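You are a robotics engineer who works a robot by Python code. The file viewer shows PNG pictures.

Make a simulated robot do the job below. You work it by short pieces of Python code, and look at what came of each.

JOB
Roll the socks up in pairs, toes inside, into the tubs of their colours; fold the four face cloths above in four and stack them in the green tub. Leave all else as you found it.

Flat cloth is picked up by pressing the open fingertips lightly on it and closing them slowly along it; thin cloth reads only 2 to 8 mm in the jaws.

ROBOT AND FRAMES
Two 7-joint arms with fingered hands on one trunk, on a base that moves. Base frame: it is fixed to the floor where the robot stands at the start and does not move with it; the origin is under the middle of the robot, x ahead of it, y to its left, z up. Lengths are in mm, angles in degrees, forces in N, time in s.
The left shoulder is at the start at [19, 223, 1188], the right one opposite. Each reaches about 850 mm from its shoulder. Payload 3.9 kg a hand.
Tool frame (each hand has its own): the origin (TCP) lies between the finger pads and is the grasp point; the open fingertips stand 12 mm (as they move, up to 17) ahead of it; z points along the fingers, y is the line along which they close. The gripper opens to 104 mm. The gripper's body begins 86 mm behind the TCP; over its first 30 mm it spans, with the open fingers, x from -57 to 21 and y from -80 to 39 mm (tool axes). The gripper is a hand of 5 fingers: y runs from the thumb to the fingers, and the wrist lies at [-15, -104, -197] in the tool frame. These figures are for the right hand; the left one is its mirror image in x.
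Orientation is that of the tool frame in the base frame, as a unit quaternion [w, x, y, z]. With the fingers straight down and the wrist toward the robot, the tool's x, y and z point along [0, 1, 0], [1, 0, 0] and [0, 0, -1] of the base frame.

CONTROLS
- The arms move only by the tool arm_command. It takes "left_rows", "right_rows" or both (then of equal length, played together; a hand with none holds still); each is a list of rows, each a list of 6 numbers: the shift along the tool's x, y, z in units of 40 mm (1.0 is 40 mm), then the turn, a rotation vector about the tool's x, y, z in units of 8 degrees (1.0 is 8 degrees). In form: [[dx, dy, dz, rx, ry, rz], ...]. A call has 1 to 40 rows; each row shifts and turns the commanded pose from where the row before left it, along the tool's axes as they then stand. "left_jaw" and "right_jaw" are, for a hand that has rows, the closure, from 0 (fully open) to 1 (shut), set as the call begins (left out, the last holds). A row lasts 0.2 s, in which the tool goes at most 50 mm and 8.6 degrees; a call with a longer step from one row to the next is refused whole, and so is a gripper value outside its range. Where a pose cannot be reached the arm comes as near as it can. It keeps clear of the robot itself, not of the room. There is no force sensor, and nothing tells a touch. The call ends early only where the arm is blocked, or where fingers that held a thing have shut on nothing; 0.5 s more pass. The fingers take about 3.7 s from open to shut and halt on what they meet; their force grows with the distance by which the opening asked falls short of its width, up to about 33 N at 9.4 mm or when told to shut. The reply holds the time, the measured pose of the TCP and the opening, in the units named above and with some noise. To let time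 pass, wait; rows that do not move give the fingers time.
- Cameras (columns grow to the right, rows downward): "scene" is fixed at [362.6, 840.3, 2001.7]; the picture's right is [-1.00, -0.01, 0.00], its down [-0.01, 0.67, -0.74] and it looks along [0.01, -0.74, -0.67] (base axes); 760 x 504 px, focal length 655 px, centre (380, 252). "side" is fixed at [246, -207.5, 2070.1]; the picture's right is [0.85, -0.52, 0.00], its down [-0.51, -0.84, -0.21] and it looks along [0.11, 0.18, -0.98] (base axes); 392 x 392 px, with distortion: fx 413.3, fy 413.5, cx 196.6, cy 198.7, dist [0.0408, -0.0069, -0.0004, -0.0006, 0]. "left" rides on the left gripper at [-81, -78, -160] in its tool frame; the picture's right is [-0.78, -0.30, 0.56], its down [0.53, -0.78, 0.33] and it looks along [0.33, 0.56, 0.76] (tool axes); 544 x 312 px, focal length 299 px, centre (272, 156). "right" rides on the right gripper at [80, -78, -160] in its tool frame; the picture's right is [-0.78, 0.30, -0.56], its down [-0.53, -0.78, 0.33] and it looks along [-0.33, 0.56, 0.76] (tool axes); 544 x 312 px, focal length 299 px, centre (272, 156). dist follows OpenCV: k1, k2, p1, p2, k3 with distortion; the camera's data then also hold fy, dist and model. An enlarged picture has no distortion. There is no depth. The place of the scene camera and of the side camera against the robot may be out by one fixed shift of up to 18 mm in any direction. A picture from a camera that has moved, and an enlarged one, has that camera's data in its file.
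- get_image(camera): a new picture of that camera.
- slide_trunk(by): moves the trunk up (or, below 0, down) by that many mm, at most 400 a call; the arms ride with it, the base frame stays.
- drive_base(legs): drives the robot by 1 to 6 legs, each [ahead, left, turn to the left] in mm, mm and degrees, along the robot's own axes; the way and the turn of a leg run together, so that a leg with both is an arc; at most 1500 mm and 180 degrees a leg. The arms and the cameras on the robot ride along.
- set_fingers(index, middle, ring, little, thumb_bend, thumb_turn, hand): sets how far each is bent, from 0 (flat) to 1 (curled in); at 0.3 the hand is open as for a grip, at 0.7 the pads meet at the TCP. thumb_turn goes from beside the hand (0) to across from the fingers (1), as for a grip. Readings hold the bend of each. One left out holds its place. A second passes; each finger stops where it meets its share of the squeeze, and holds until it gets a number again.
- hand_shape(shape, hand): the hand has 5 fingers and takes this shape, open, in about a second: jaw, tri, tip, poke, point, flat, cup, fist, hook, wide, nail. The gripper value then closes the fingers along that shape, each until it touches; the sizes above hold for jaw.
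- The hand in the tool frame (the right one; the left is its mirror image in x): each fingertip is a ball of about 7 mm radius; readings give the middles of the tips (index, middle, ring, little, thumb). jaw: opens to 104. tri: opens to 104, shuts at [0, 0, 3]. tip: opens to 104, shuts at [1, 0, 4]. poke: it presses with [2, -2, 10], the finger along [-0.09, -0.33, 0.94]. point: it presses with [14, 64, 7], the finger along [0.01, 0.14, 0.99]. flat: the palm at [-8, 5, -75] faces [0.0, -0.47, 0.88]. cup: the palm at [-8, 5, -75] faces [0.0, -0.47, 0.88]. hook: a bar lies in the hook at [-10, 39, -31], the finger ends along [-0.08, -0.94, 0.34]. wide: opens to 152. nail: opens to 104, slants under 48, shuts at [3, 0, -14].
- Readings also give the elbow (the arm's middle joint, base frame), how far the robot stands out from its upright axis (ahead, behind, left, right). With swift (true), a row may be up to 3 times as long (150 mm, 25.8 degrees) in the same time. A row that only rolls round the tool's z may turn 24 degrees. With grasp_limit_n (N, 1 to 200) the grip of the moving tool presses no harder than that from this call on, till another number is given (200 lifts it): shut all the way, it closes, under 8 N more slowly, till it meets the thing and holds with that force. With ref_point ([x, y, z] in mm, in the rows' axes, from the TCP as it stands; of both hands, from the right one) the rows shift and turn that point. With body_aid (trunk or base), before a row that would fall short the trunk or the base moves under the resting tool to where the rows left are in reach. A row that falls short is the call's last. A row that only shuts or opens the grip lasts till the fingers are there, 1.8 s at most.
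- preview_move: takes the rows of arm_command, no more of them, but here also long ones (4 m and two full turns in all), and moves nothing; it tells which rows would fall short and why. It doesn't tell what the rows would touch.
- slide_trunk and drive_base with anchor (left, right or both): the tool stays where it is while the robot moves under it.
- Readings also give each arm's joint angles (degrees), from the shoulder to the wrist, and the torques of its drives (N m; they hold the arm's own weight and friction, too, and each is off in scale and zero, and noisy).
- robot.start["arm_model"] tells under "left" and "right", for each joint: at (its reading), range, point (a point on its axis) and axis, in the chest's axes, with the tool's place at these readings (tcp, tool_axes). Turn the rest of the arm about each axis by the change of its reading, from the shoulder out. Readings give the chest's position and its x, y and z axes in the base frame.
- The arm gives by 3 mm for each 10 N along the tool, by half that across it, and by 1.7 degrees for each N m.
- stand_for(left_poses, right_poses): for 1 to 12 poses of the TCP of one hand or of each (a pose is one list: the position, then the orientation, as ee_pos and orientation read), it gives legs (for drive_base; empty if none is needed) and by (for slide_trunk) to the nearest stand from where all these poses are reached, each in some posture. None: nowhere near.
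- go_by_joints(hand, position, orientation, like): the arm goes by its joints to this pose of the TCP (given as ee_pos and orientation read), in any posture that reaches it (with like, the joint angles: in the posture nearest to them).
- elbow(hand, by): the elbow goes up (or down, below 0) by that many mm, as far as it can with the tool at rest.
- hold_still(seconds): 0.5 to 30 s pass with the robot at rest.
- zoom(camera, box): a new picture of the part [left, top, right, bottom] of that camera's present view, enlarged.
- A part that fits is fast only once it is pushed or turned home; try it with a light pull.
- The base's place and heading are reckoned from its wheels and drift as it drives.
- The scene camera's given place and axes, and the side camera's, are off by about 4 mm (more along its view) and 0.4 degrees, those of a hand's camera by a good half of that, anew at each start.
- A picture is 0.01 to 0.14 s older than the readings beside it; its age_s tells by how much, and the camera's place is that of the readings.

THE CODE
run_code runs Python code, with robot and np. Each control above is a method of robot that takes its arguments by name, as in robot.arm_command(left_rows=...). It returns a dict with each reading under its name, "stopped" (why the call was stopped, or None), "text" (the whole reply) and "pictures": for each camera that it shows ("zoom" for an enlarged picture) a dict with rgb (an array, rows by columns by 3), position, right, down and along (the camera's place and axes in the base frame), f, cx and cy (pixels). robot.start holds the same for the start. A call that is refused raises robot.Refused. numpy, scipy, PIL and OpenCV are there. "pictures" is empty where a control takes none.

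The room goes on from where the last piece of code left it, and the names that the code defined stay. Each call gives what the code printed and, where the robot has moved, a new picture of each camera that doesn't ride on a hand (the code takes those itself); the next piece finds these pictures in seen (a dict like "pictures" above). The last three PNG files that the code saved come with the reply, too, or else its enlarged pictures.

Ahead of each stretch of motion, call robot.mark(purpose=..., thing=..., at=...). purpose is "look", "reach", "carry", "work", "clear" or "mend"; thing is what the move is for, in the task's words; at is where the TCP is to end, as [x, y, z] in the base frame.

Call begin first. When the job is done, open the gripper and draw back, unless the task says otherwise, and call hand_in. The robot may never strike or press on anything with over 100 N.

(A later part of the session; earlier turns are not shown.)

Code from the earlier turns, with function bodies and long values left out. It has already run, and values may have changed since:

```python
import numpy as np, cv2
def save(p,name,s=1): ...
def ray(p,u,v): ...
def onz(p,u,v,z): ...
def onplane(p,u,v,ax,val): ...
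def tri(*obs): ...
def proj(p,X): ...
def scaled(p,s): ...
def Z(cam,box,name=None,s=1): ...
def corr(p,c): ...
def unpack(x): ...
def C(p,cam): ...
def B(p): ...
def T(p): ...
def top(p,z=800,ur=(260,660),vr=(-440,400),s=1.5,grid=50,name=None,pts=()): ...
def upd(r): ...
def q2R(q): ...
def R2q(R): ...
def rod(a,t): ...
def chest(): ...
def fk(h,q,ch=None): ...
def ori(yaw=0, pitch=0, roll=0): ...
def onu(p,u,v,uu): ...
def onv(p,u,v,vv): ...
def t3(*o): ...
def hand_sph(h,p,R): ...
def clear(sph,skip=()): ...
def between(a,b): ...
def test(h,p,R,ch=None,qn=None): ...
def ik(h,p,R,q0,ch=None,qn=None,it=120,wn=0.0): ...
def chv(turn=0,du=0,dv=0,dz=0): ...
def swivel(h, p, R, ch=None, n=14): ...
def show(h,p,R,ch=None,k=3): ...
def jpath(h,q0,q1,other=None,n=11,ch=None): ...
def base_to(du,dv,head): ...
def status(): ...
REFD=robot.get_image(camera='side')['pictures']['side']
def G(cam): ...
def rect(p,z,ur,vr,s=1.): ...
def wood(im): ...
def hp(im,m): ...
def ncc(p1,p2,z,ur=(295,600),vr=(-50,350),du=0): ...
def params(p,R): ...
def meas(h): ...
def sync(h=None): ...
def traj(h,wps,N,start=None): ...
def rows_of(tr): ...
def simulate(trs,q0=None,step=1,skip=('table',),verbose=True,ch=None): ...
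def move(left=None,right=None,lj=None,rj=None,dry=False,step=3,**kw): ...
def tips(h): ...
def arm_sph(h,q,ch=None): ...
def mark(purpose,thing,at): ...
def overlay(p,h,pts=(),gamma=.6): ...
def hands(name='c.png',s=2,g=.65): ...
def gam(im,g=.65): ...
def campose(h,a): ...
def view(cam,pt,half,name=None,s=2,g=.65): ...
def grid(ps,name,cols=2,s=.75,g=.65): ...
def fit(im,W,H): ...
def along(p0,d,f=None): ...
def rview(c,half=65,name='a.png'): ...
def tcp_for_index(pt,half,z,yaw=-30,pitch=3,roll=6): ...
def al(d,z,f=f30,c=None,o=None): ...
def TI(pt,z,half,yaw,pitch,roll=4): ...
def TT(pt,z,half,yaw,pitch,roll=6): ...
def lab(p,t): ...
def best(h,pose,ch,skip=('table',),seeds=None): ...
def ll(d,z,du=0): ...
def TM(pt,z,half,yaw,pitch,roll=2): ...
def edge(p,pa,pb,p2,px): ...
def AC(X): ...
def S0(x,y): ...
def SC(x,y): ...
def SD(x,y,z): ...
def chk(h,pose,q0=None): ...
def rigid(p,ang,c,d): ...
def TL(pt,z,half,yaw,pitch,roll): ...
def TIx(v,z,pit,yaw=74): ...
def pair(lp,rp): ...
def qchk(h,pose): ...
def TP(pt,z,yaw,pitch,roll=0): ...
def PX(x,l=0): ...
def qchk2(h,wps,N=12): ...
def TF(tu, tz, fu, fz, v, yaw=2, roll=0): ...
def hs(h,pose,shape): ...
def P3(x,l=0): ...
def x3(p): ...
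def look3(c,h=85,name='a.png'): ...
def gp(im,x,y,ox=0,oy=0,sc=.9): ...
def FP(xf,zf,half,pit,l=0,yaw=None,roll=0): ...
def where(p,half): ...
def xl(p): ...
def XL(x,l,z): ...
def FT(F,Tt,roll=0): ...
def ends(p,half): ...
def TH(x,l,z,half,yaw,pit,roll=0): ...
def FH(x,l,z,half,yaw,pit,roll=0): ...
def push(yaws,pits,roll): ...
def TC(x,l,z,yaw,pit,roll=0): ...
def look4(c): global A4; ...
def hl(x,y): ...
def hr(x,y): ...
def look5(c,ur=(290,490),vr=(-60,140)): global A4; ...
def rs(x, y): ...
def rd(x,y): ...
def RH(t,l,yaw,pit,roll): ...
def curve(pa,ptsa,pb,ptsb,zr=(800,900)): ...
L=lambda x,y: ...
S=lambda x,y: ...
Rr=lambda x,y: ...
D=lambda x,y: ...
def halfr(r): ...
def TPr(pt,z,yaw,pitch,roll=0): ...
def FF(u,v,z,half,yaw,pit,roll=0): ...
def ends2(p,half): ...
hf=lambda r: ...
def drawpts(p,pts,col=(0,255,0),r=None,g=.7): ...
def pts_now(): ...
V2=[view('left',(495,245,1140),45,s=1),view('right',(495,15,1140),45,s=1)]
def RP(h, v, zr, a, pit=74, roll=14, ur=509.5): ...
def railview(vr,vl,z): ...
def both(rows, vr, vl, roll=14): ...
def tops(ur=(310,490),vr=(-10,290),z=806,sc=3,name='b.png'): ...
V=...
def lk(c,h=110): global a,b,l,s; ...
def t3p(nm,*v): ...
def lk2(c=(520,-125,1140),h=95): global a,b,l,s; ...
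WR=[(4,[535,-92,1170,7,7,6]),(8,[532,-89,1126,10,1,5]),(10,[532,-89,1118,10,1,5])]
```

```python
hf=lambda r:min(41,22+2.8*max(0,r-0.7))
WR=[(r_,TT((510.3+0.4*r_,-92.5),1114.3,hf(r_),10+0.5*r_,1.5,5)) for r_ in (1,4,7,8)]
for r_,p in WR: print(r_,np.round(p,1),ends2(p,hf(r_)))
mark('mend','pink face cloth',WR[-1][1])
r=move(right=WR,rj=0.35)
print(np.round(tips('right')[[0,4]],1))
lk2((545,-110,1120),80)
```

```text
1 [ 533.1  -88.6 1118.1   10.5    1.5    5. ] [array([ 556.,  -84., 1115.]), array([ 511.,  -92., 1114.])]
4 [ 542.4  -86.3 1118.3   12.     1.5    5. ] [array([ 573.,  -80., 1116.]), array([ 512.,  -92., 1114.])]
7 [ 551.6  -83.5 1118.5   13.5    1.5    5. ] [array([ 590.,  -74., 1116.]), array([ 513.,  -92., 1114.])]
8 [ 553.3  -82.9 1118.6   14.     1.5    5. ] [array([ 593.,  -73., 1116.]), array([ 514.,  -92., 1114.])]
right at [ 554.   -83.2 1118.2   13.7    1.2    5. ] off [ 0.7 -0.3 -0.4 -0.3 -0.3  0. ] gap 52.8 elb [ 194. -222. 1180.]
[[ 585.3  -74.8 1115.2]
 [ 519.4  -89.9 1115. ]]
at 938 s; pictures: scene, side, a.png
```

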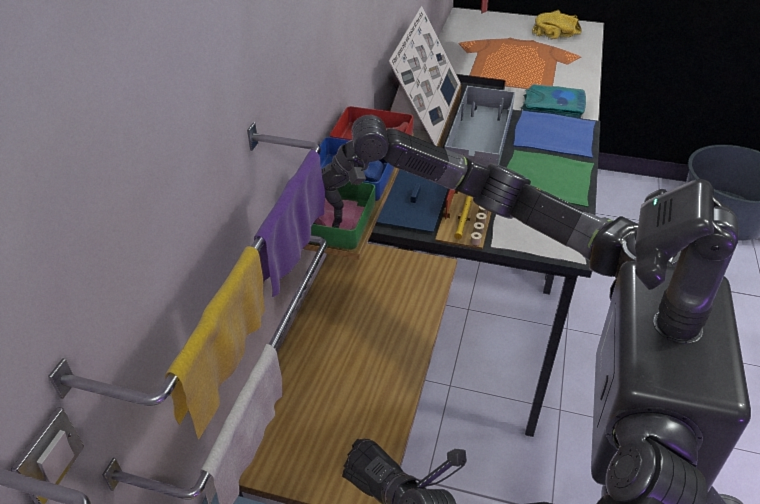

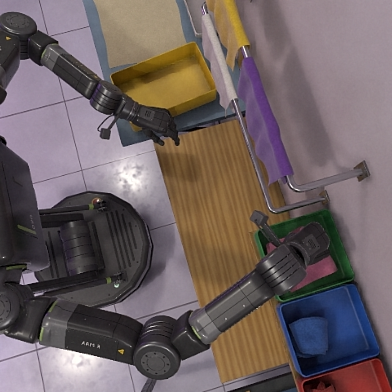

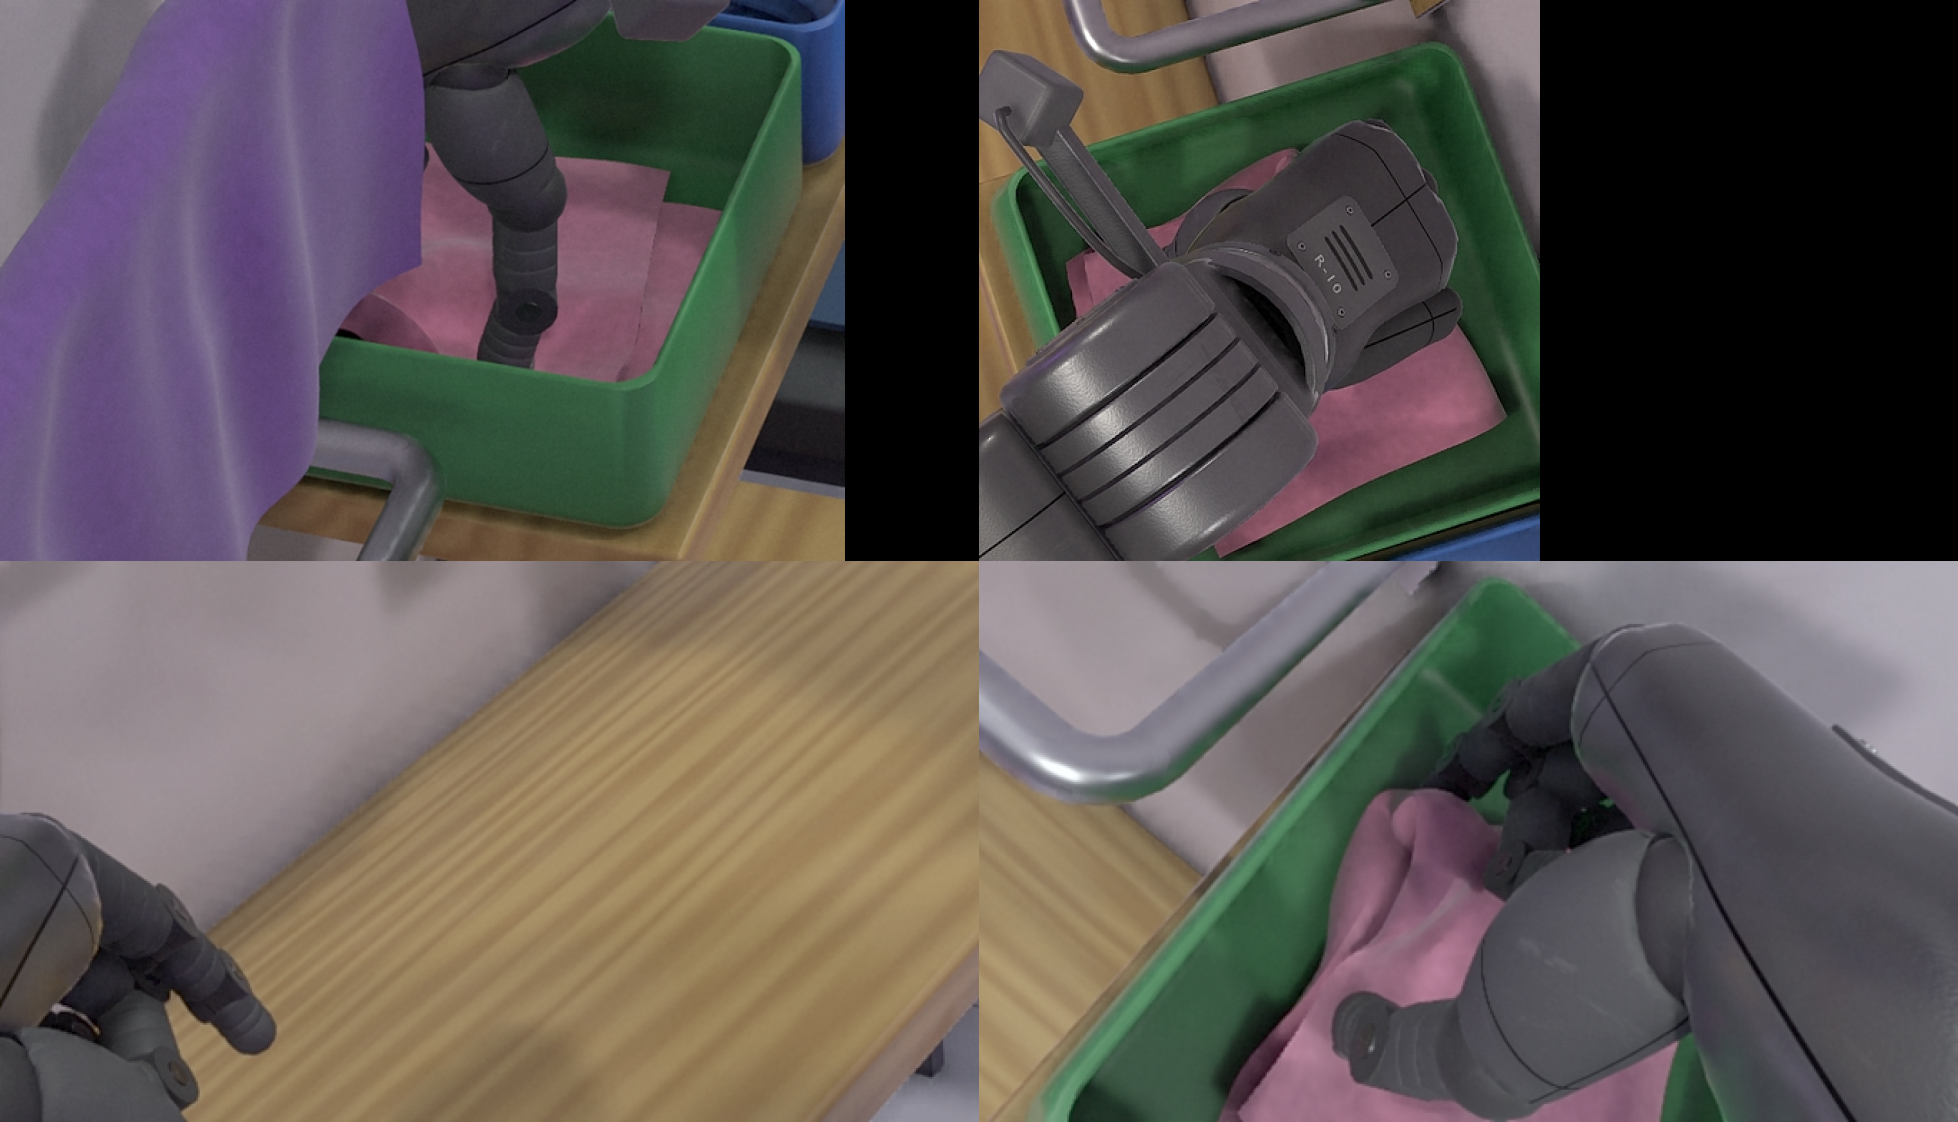

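```python
WR=[(3,[555,-83,1150,13,6,5]),(6,[540,-92,1188,8,16,6]),(11,[455,-110,1205,0,25,4])]
simulate({'right':traj('right',WR,11)},step=4,skip=('table',))
mark('clear','pink face cloth',WR[-1][1])
r=move(right=WR)
lk2((545,-120,1115),85)
```

```text
0 r [ 87  33 -53  61  68 -79   9] e0 [(-11, 'tubs', 'thm'), (11, 'wall', 'lit')] | (420, 'cam', 'up')
 4 r [ 88  36 -51  67  66 -76  14] e0 [(18, 'wall', 'lit'), (22, 'tubs', 'thm')] | (427, 'cam', 'up')
 8 r [ 83  48 -48  93  57 -74  32] e0 [(44, 'tubs', 'thm'), (81, 'wall', 'fm')] | (451, 'cam', 'up')
11 r [ 81  56 -47 108  53 -77  43] e0 [(73, 'tubs', 'thm'), (106, 'upcloth', 'fm')] | (437, 'cam', 'cam')
right at [ 4.5550e+02 -1.1050e+02  1.2049e+03  1.0000e-01  2.5000e+01  3.6000e+00] off [ 0.5 -0.5 -0.1  0.1 -0.  -0.4] gap 70.1 elb [ 106. -320. 1167.]
at 941 s; pictures: scene, side, a.png
```

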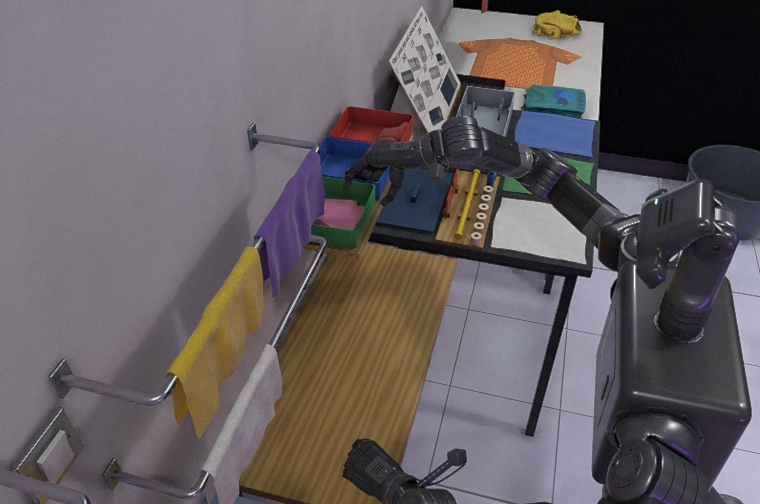

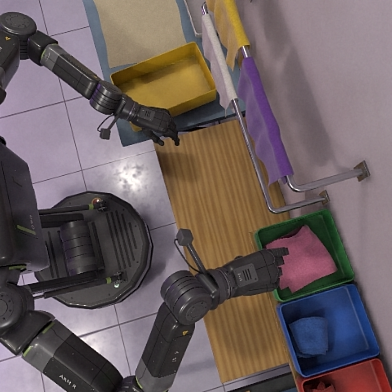

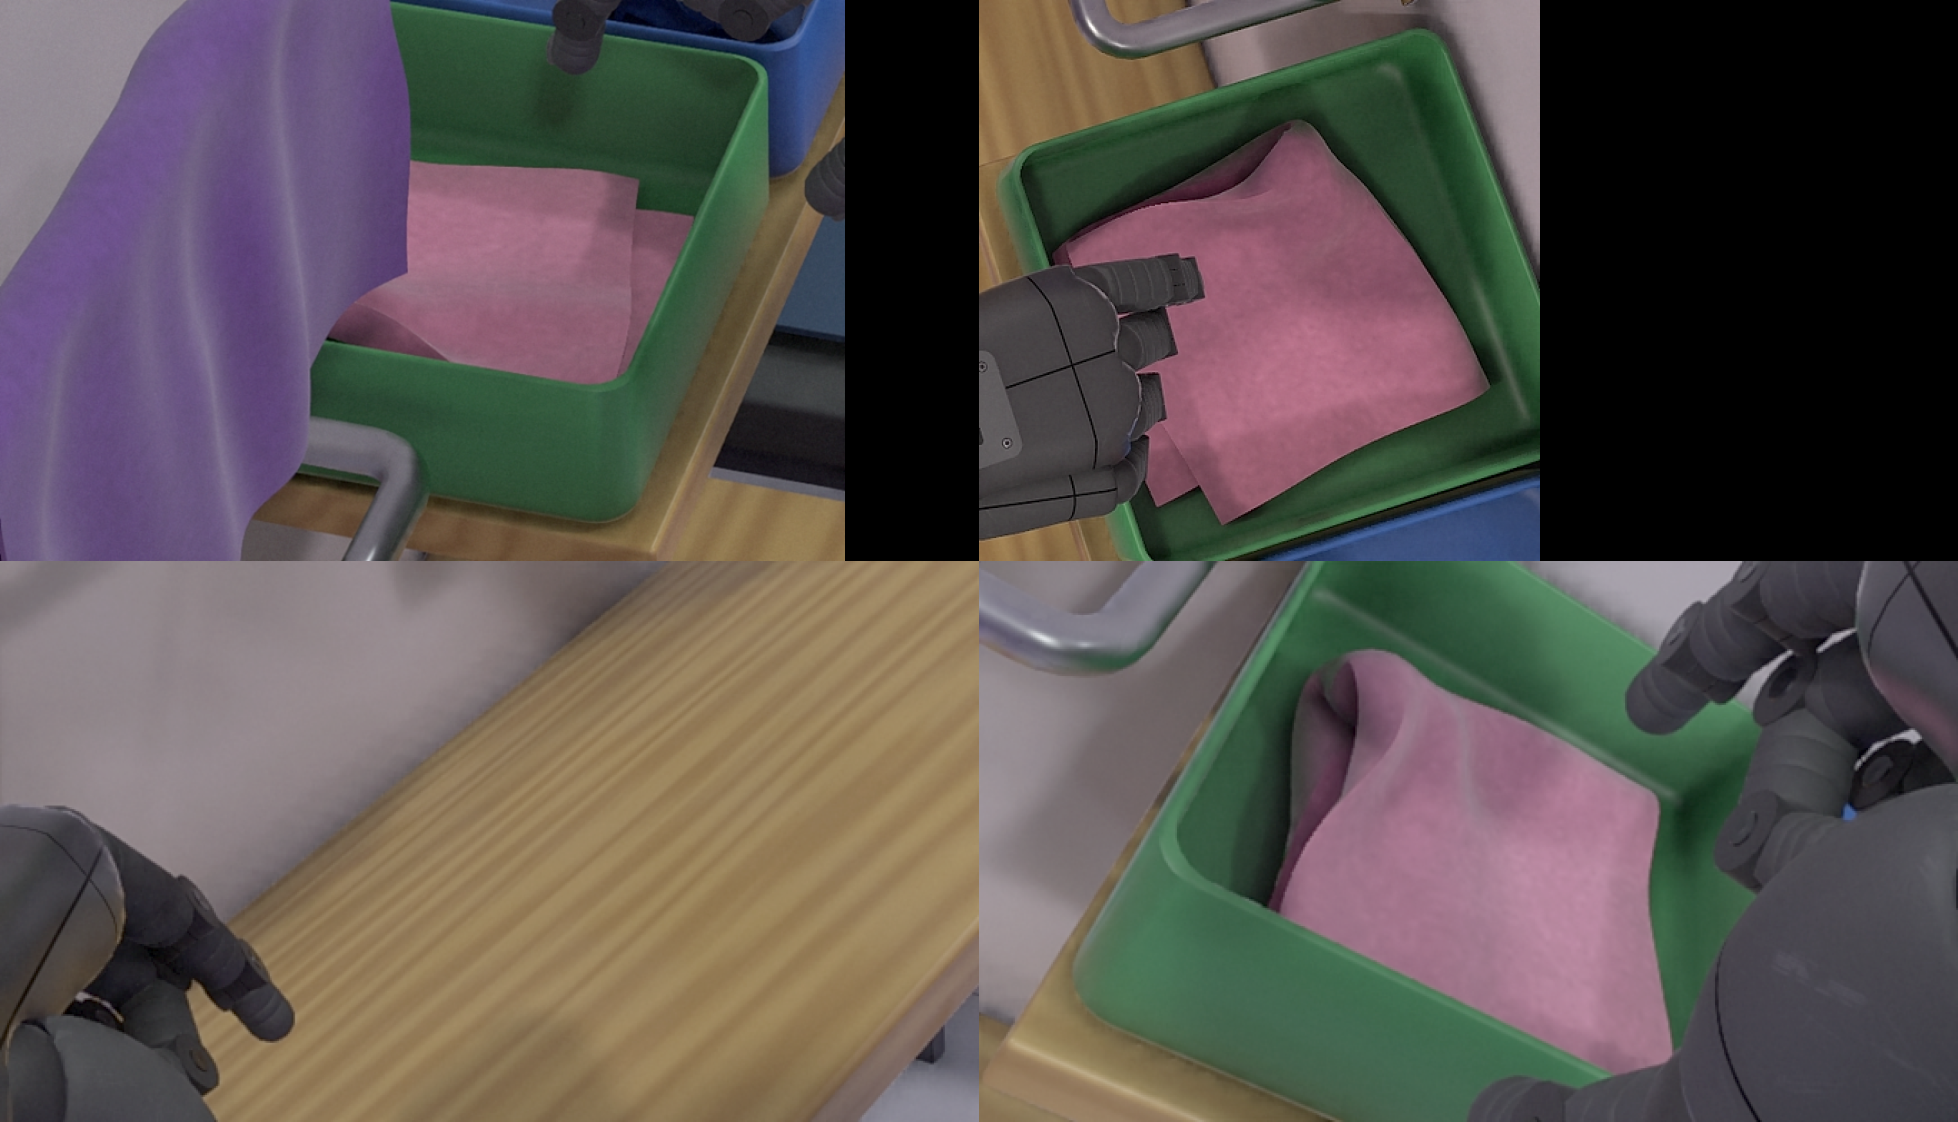

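```python
def tubtop(z=1110,name='b.png'):
    c=(548,-125,z)
    i1=top(view('side',c,115,s=1.5),z=z,ur=(450,650),vr=(-225,-25),s=4,grid=20);i2=top(view('right',c,95,s=1.5),z=z,ur=(450,650),vr=(-225,-25),s=4,grid=20)
    save(np.hstack([np.array(i1),np.array(i2)]),name)
tubtop()
cur=G('side');bx=(slice(195,392),slice(235,392))
save(np.hstack([cv2.resize(gam(x[bx],.7),None,fx=4.5,fy=4.5,interpolation=cv2.INTER_CUBIC) for x in (REFD['rgb'],cur['rgb'])]),'c.png')
t3p('corner top',D(1303,125),Rr(1375,652))
```

```text
corner top [ 573.  -68. 1136.] [2.0, 2.0]
at 941 s; pictures: b.png, c.png
```

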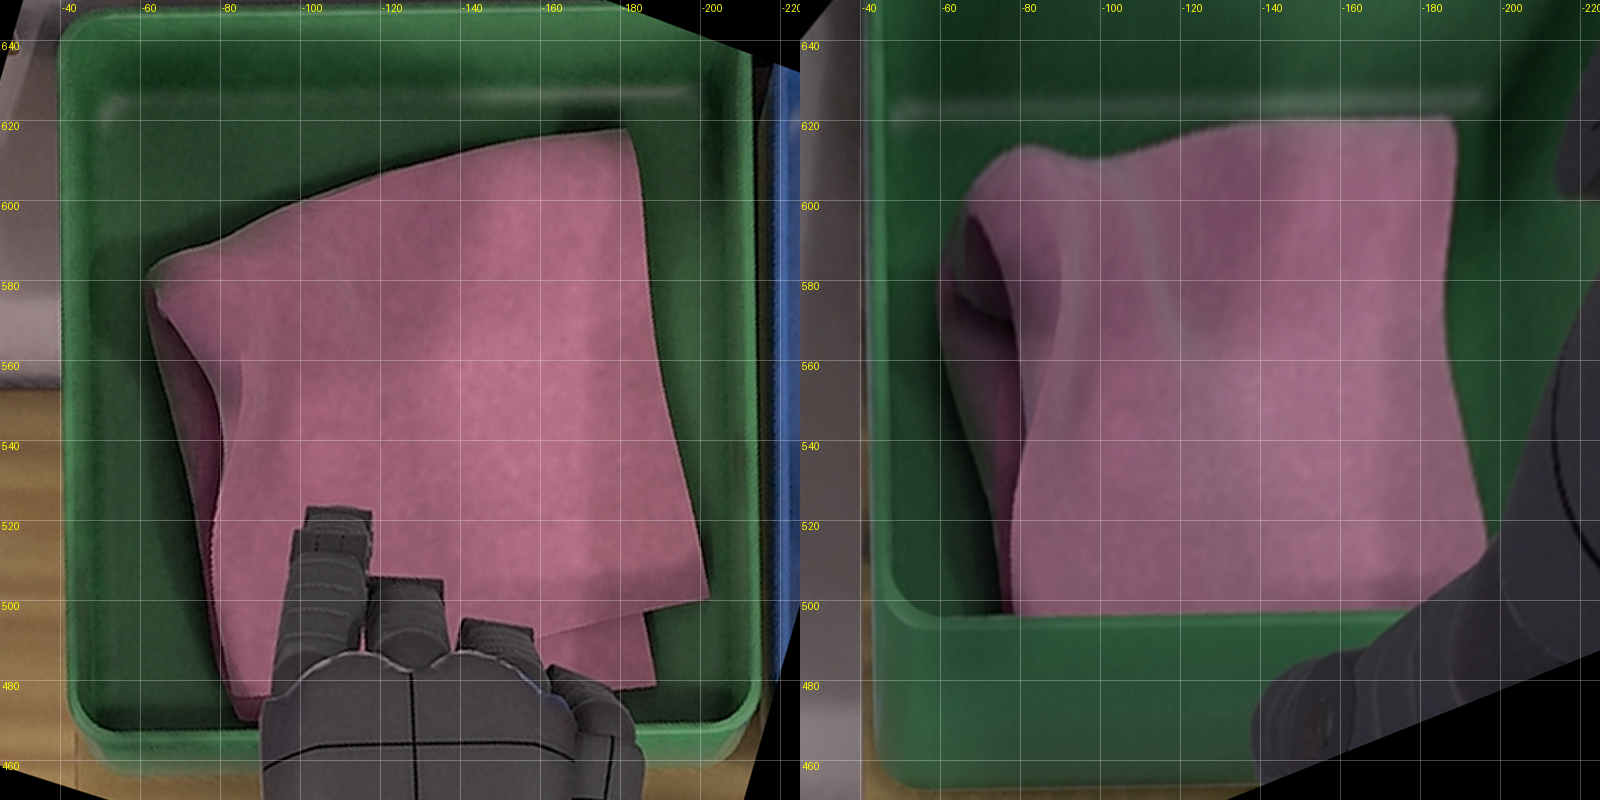

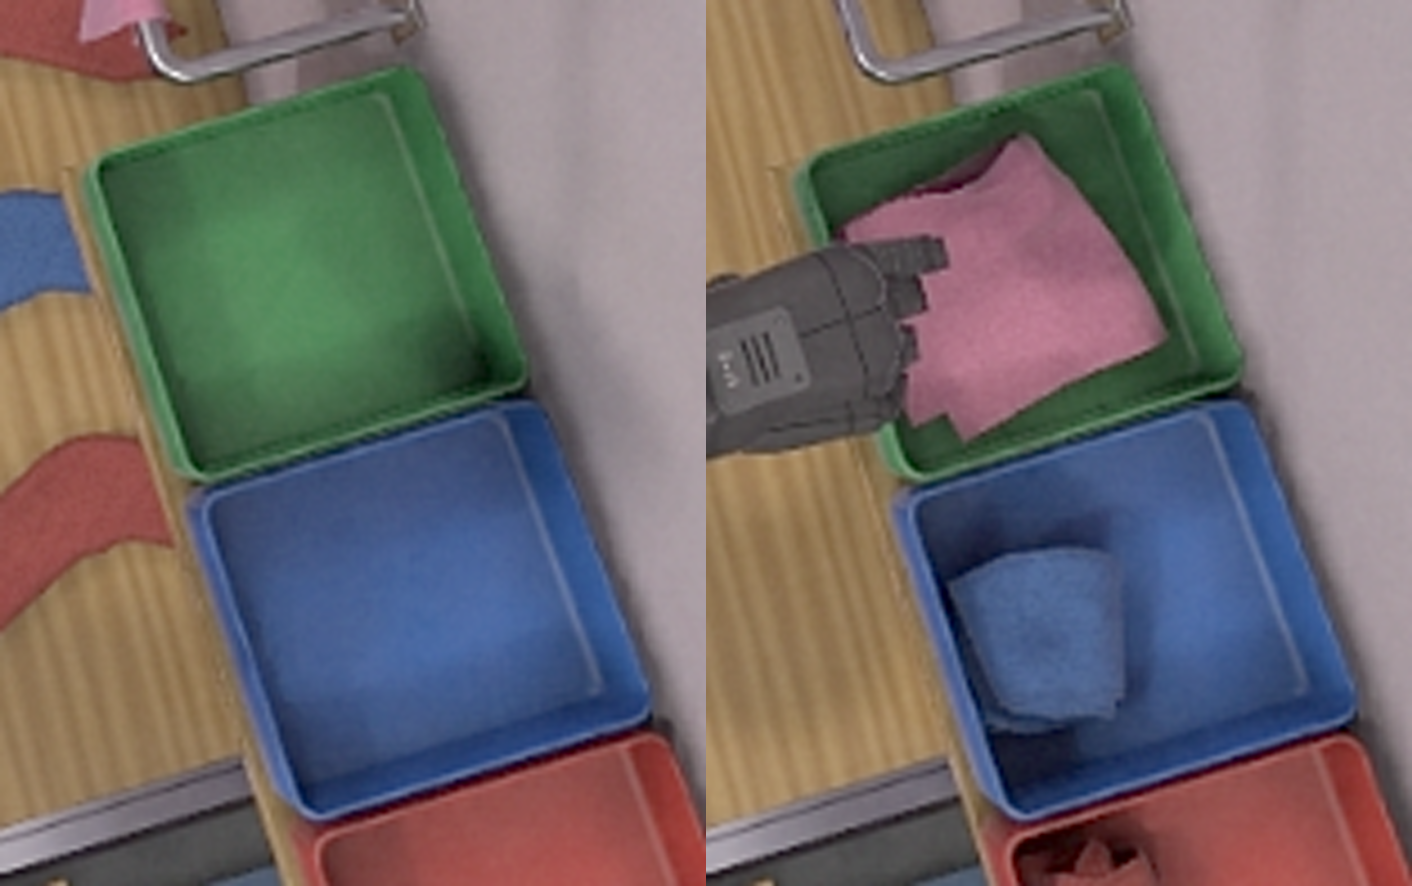

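```python
WR=[(6,[420,-55,1255,0,42,8]),(12,[425,15,1330,0,64,12]),(18,[455,33,1358,0,74,14])]
WL=[(6,[350,285,1010,-18,40,-13]),(12,[395,250,1230,-6,62,-14]),(18,[455,232,1358,0,74,-14])]
trs=move(left=WL,right=WR,dry=True,step=3)
```

```text
max step 43.1 4.6
 0 l [ 32  59 -53 124  26 -33  49] e0 [(47, 'tray', 'thm'), (73, 'ltable', 'thm')] | r [ 81  56 -47 108  53 -77  43] e0 [(73, 'tubs', 'thm'), (106, 'upcloth', 'fm')] | (438, 'cam', 'cam')
 3 l [ 30  58 -48 127  20 -35  54] e0 [(63, 'tray', 'thm'), (104, 'lowcloth', 'lit')] | r [ 80  57 -46 115  49 -75  49] e0 [(91, 'upcloth', 'fm'), (93, 'tubs', 'thm')] | (404, 'cam', 'cam')
 6 l [ 29  55 -41 134  11 -41  60] e0 [(102, 'lowcloth', 'lit'), (115, 'tray', 'thm')] | r [ 79  57 -44 123  40 -73  57] e0 [(74, 'uprail', 'fm'), (75, 'upcloth', 'fm')] | (338, 'cam', 'cam')
 9 l [ 39  46 -38 137   7 -55  60] e0 [(101, 'lowcloth', 'fm'), (111, 'upcloth', 'lit')] | r [ 79  51 -45 126  27 -71  61] e0 [(63, 'upcloth', 'fm'), (68, 'uprail', 'fm')] | (243, 'cam', 'cam')
12 l [ 54  34 -38 134   3 -65  57] e0 [(84, 'upcloth', 'fm'), (98, 'tray', 'elb')] | r [ 79  46 -46 125  15 -67  64] e0 [(66, 'upcloth', 'fm'), (72, 'uprail', 'fm')] | (147, 'cam', 'cam')
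15 l [ 66  26 -39 123  -2 -65  54] e0 [(58, 'upcloth', 'fm'), (115, 'tray', 'elb')] | r [ 77  43 -46 122   6 -61  65] e0 [(60, 'upcloth', 'fm'), (68, 'uprail', 'fm')] | (90, 'cam', 'cam')
18 l [ 71  23 -40 116  -5 -62  53] e0 [(52, 'upcloth', 'fm'), (135, 'tray', 'elb')] | r [ 76  41 -46 118   2 -56  66] e0 [(53, 'upcloth', 'fm'), (62, 'uprail', 'fm')] | (69, 'cam', 'cam')
every row is in reach
left fingertips at the last pose, as now bent (base frame): [[511.0, 101.0, 1381.0], [465.0, 136.0, 1367.0], [466.0, 154.0, 1364.0], [465.0, 167.0, 1365.0], [497.0, 105.0, 1332.0]]
right fingertips at the last pose, as now bent (base frame): [[464.0, -91.0, 1396.0], [403.0, -97.0, 1367.0], [392.0, -112.0, 1364.0], [386.0, -123.0, 1364.0], [441.0, -86.0, 1317.0]]
at 941 s; pictures: scene, side
```

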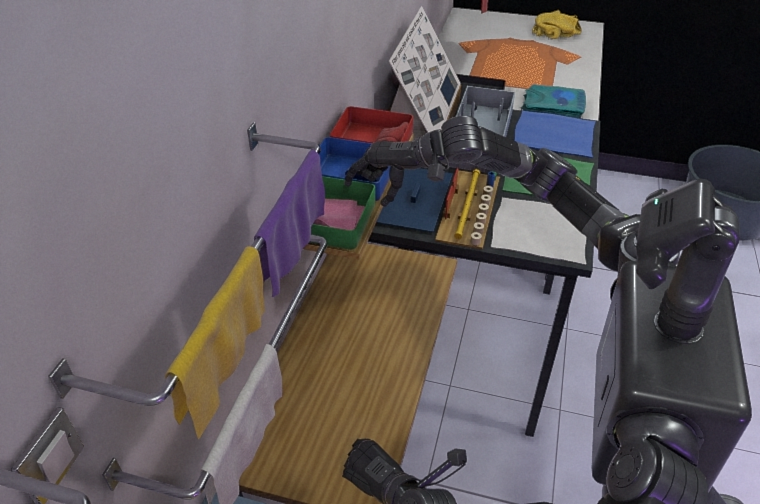

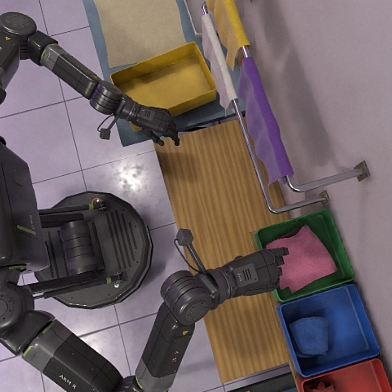

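```python
mark('reach','purple face cloth',RP('right',33,1361,3))
r=move(left=WL,right=WR,lj=0.66,rj=0.66,grasp_limit_n=5)
def railcheck(vr,vl,z,vs):
    global V,V2
    rail=[[509.5,v,z,7] for v in vs]
    V=[view('side',(485,vr,z),52,s=1),view('side',(485,vl+10,z),52,s=1)]
    save(np.hstack([cv2.resize(drawpts(p,pts_now()+rail),(900,900)) for p in V]),'a.png')
    V2=[view('left',(495,vl+12,z),45,s=1),view('right',(495,vr-18,z),45,s=1)]
    V3=[view('scene',(485,vl+15,z-20),75,s=1),view('scene',(485,vr,z-10),70,s=1)]
    save(np.vstack([np.hstack([cv2.resize(drawpts(p,pts_now()+rail),(979,562)) for p in V2]),np.hstack([cv2.resize(drawpts(p,pts_now()+rail),(979,649)) for p in V3])]),'c.png')
railcheck(33,232,1361,(5,262))
print(np.round(tips('left')[[0,4]],1),np.round(tips('right')[[0,4]],1))
```

```text
left at [ 4.5610e+02  2.3350e+02  1.3578e+03 -5.0000e-01  7.3900e+01 -1.3300e+01] off [ 1.1  1.5 -0.2 -0.5 -0.1  0.7] gap 37.0 elb [ 200.  507. 1098.]
right at [4.5650e+02 3.2700e+01 1.3578e+03 3.0000e-01 7.3700e+01 1.3600e+01] off [ 1.5 -0.3 -0.2  0.3 -0.3 -0.4] gap 32.2 elb [ 161. -264. 1139.]
[[ 465.9  232.3 1380.3]
 [ 451.7  232.9 1332.5]] [[ 466.8   34.  1379.5]
 [ 452.7   33.6 1332.1]]
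at 945 s; pictures: scene, side, a.png, c.png
```

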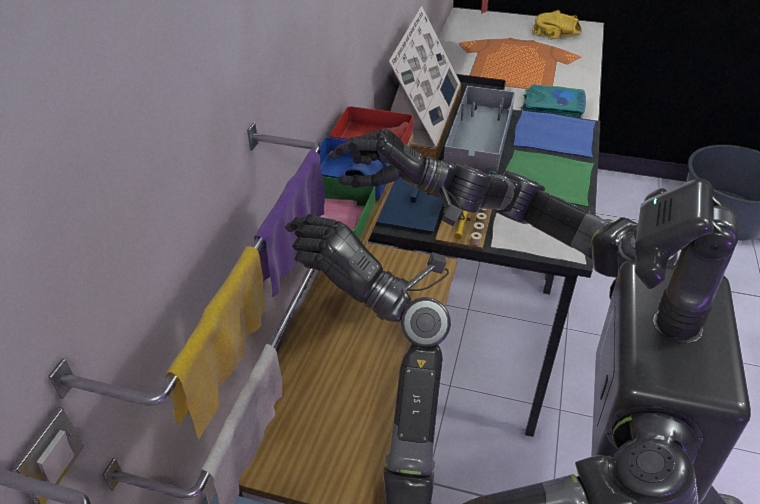

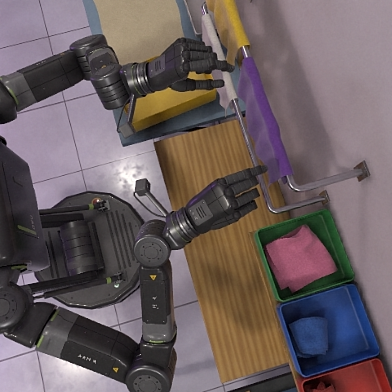

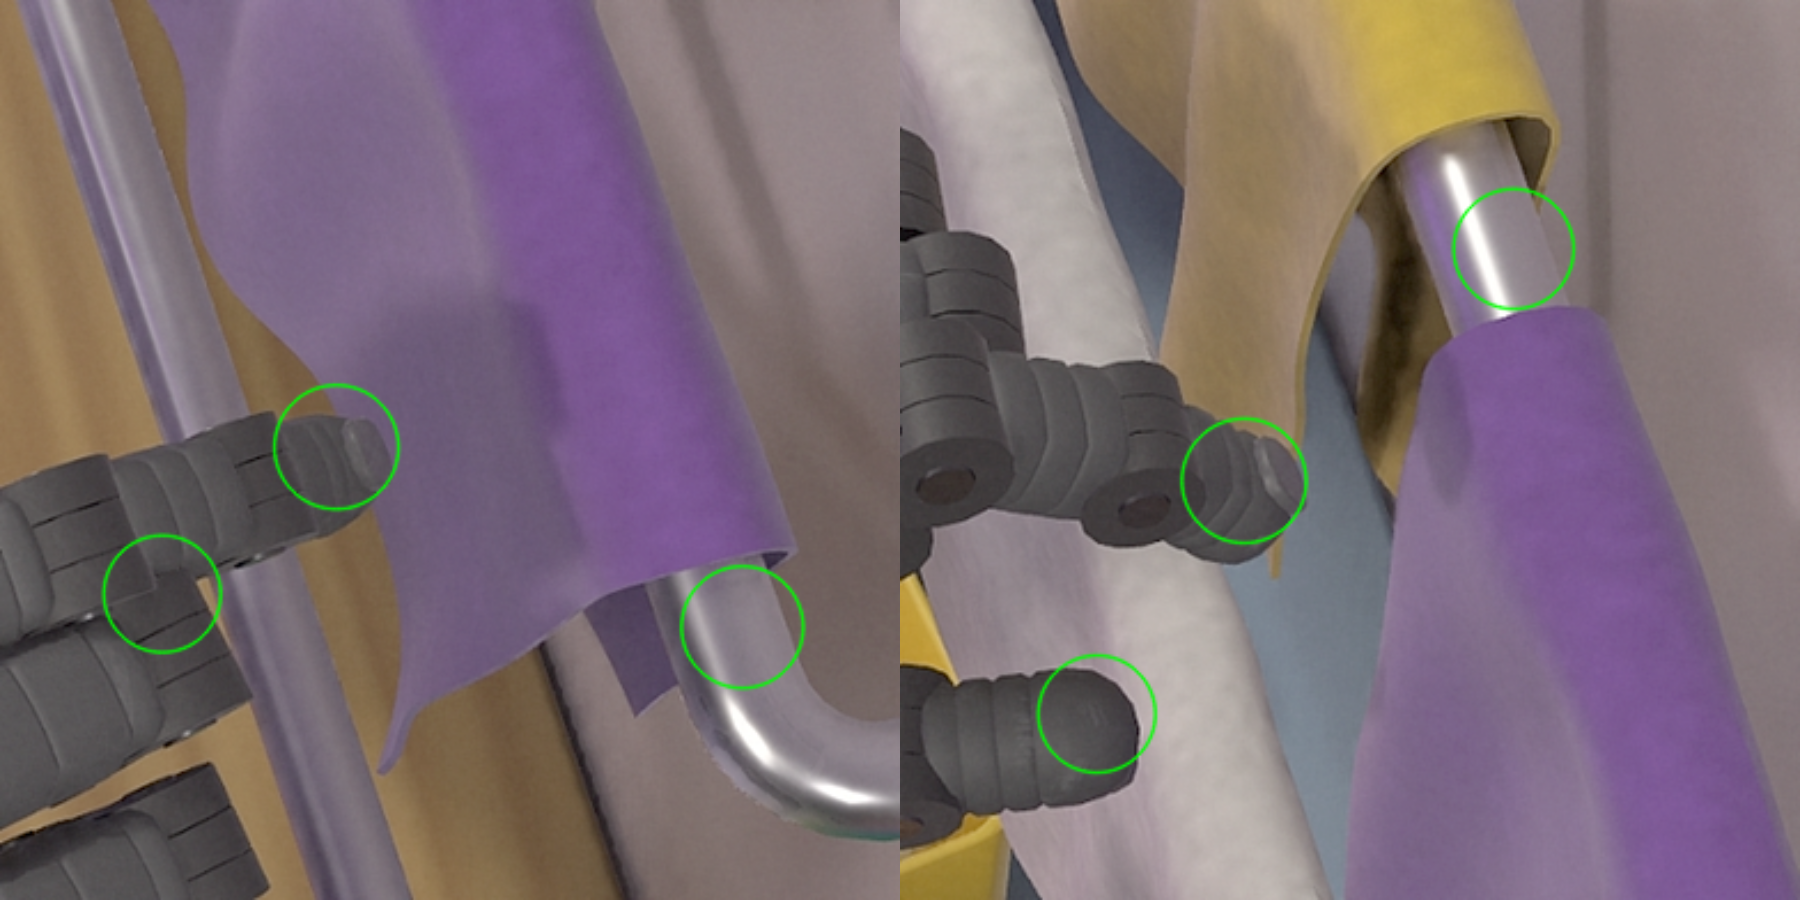

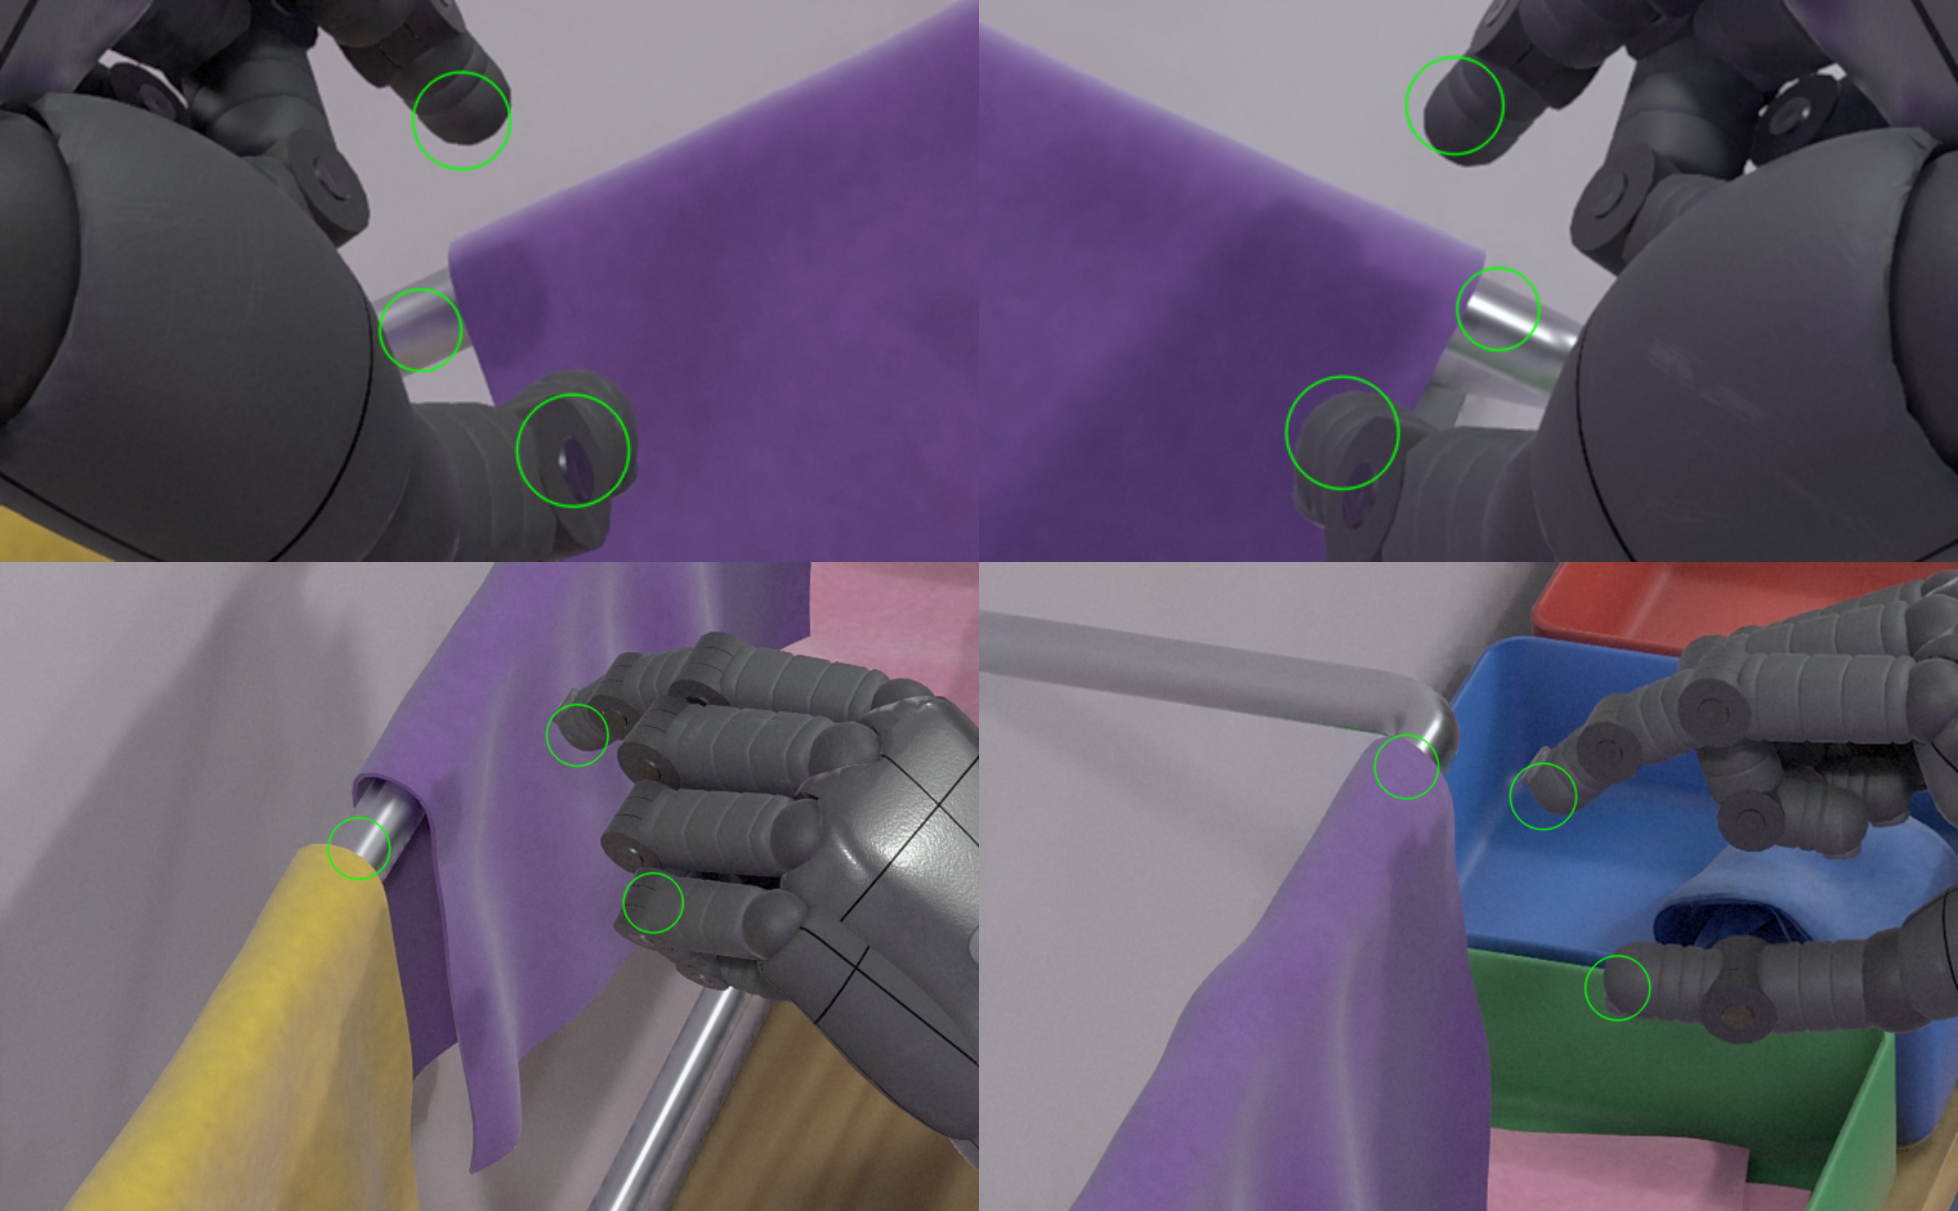

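```python
def railpinch(vr,vl,zr,zl,ur,name,rollr=14,rolll=14,pit=74):
    pr=lambda a:RP('right',vr,zr,a,pit,rollr,ur);pl=lambda a:RP('left',vl,zl,a,pit,rolll,ur)
    mark('reach',name,pr(3))
    r=move(left=[(4,list(np.array(pl(3))+[-20,0,2,0,0,0])),(7,pl(3))],right=[(4,list(np.array(pr(3))+[-20,0,2,0,0,0])),(7,pr(3))])
    if r['stopped']: return r
    print(np.round(tips('left')[[0,4]],1),np.round(tips('right')[[0,4]],1))
    r=move(left=[(6,pl(5)),(14,pl(14)),(17,pl(22))],right=[(6,pr(5)),(14,pr(14)),(17,pr(22))],lj=1,rj=1,grasp_limit_n=5)
    print(np.round(tips('left')[[0,4]],1),np.round(tips('right')[[0,4]],1));return r
r=railpinch(32,229,1360.2,1360,508.3,'purple face cloth')
V=railview(32,229,1360)
```

```text
left at [ 5.0390e+02  2.3100e+02  1.3619e+03 -5.0000e-01  7.3900e+01 -1.3300e+01] off [ 1.3  1.2  0.3 -0.5 -0.1  0.7] gap 37.0 elb [ 207.  493. 1104.]
right at [5.0430e+02 3.1700e+01 1.3615e+03 2.0000e-01 7.3600e+01 1.3700e+01] off [ 1.7  0.4 -0.3  0.2 -0.4 -0.3] gap 32.2 elb [ 174. -246. 1139.]
[[ 513.6  229.7 1384.4]
 [ 499.5  230.3 1336.6]] [[ 514.7   33.  1383.2]
 [ 500.4   32.5 1335.9]]
left at [ 4.8550e+02  2.3110e+02  1.3669e+03  1.0000e-01  7.3900e+01 -1.4000e+01] off [ 1.2  1.4  0.   0.1 -0.1  0. ] gap 0.5 elb [ 207.  499. 1107.]
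right at [4.8580e+02 3.1200e+01 1.3665e+03 3.0000e-01 7.3700e+01 1.3600e+01] off [ 1.4 -0.1 -0.6  0.3 -0.3 -0.4] gap 1.0 elb [ 170. -253. 1144.]
[[ 489.4  228.3 1371. ]
 [ 485.5  230.  1356.8]] [[ 490.2   32.9 1370. ]
 [ 485.4   33.7 1355.9]]
at 953 s; pictures: scene, side, a.png
```

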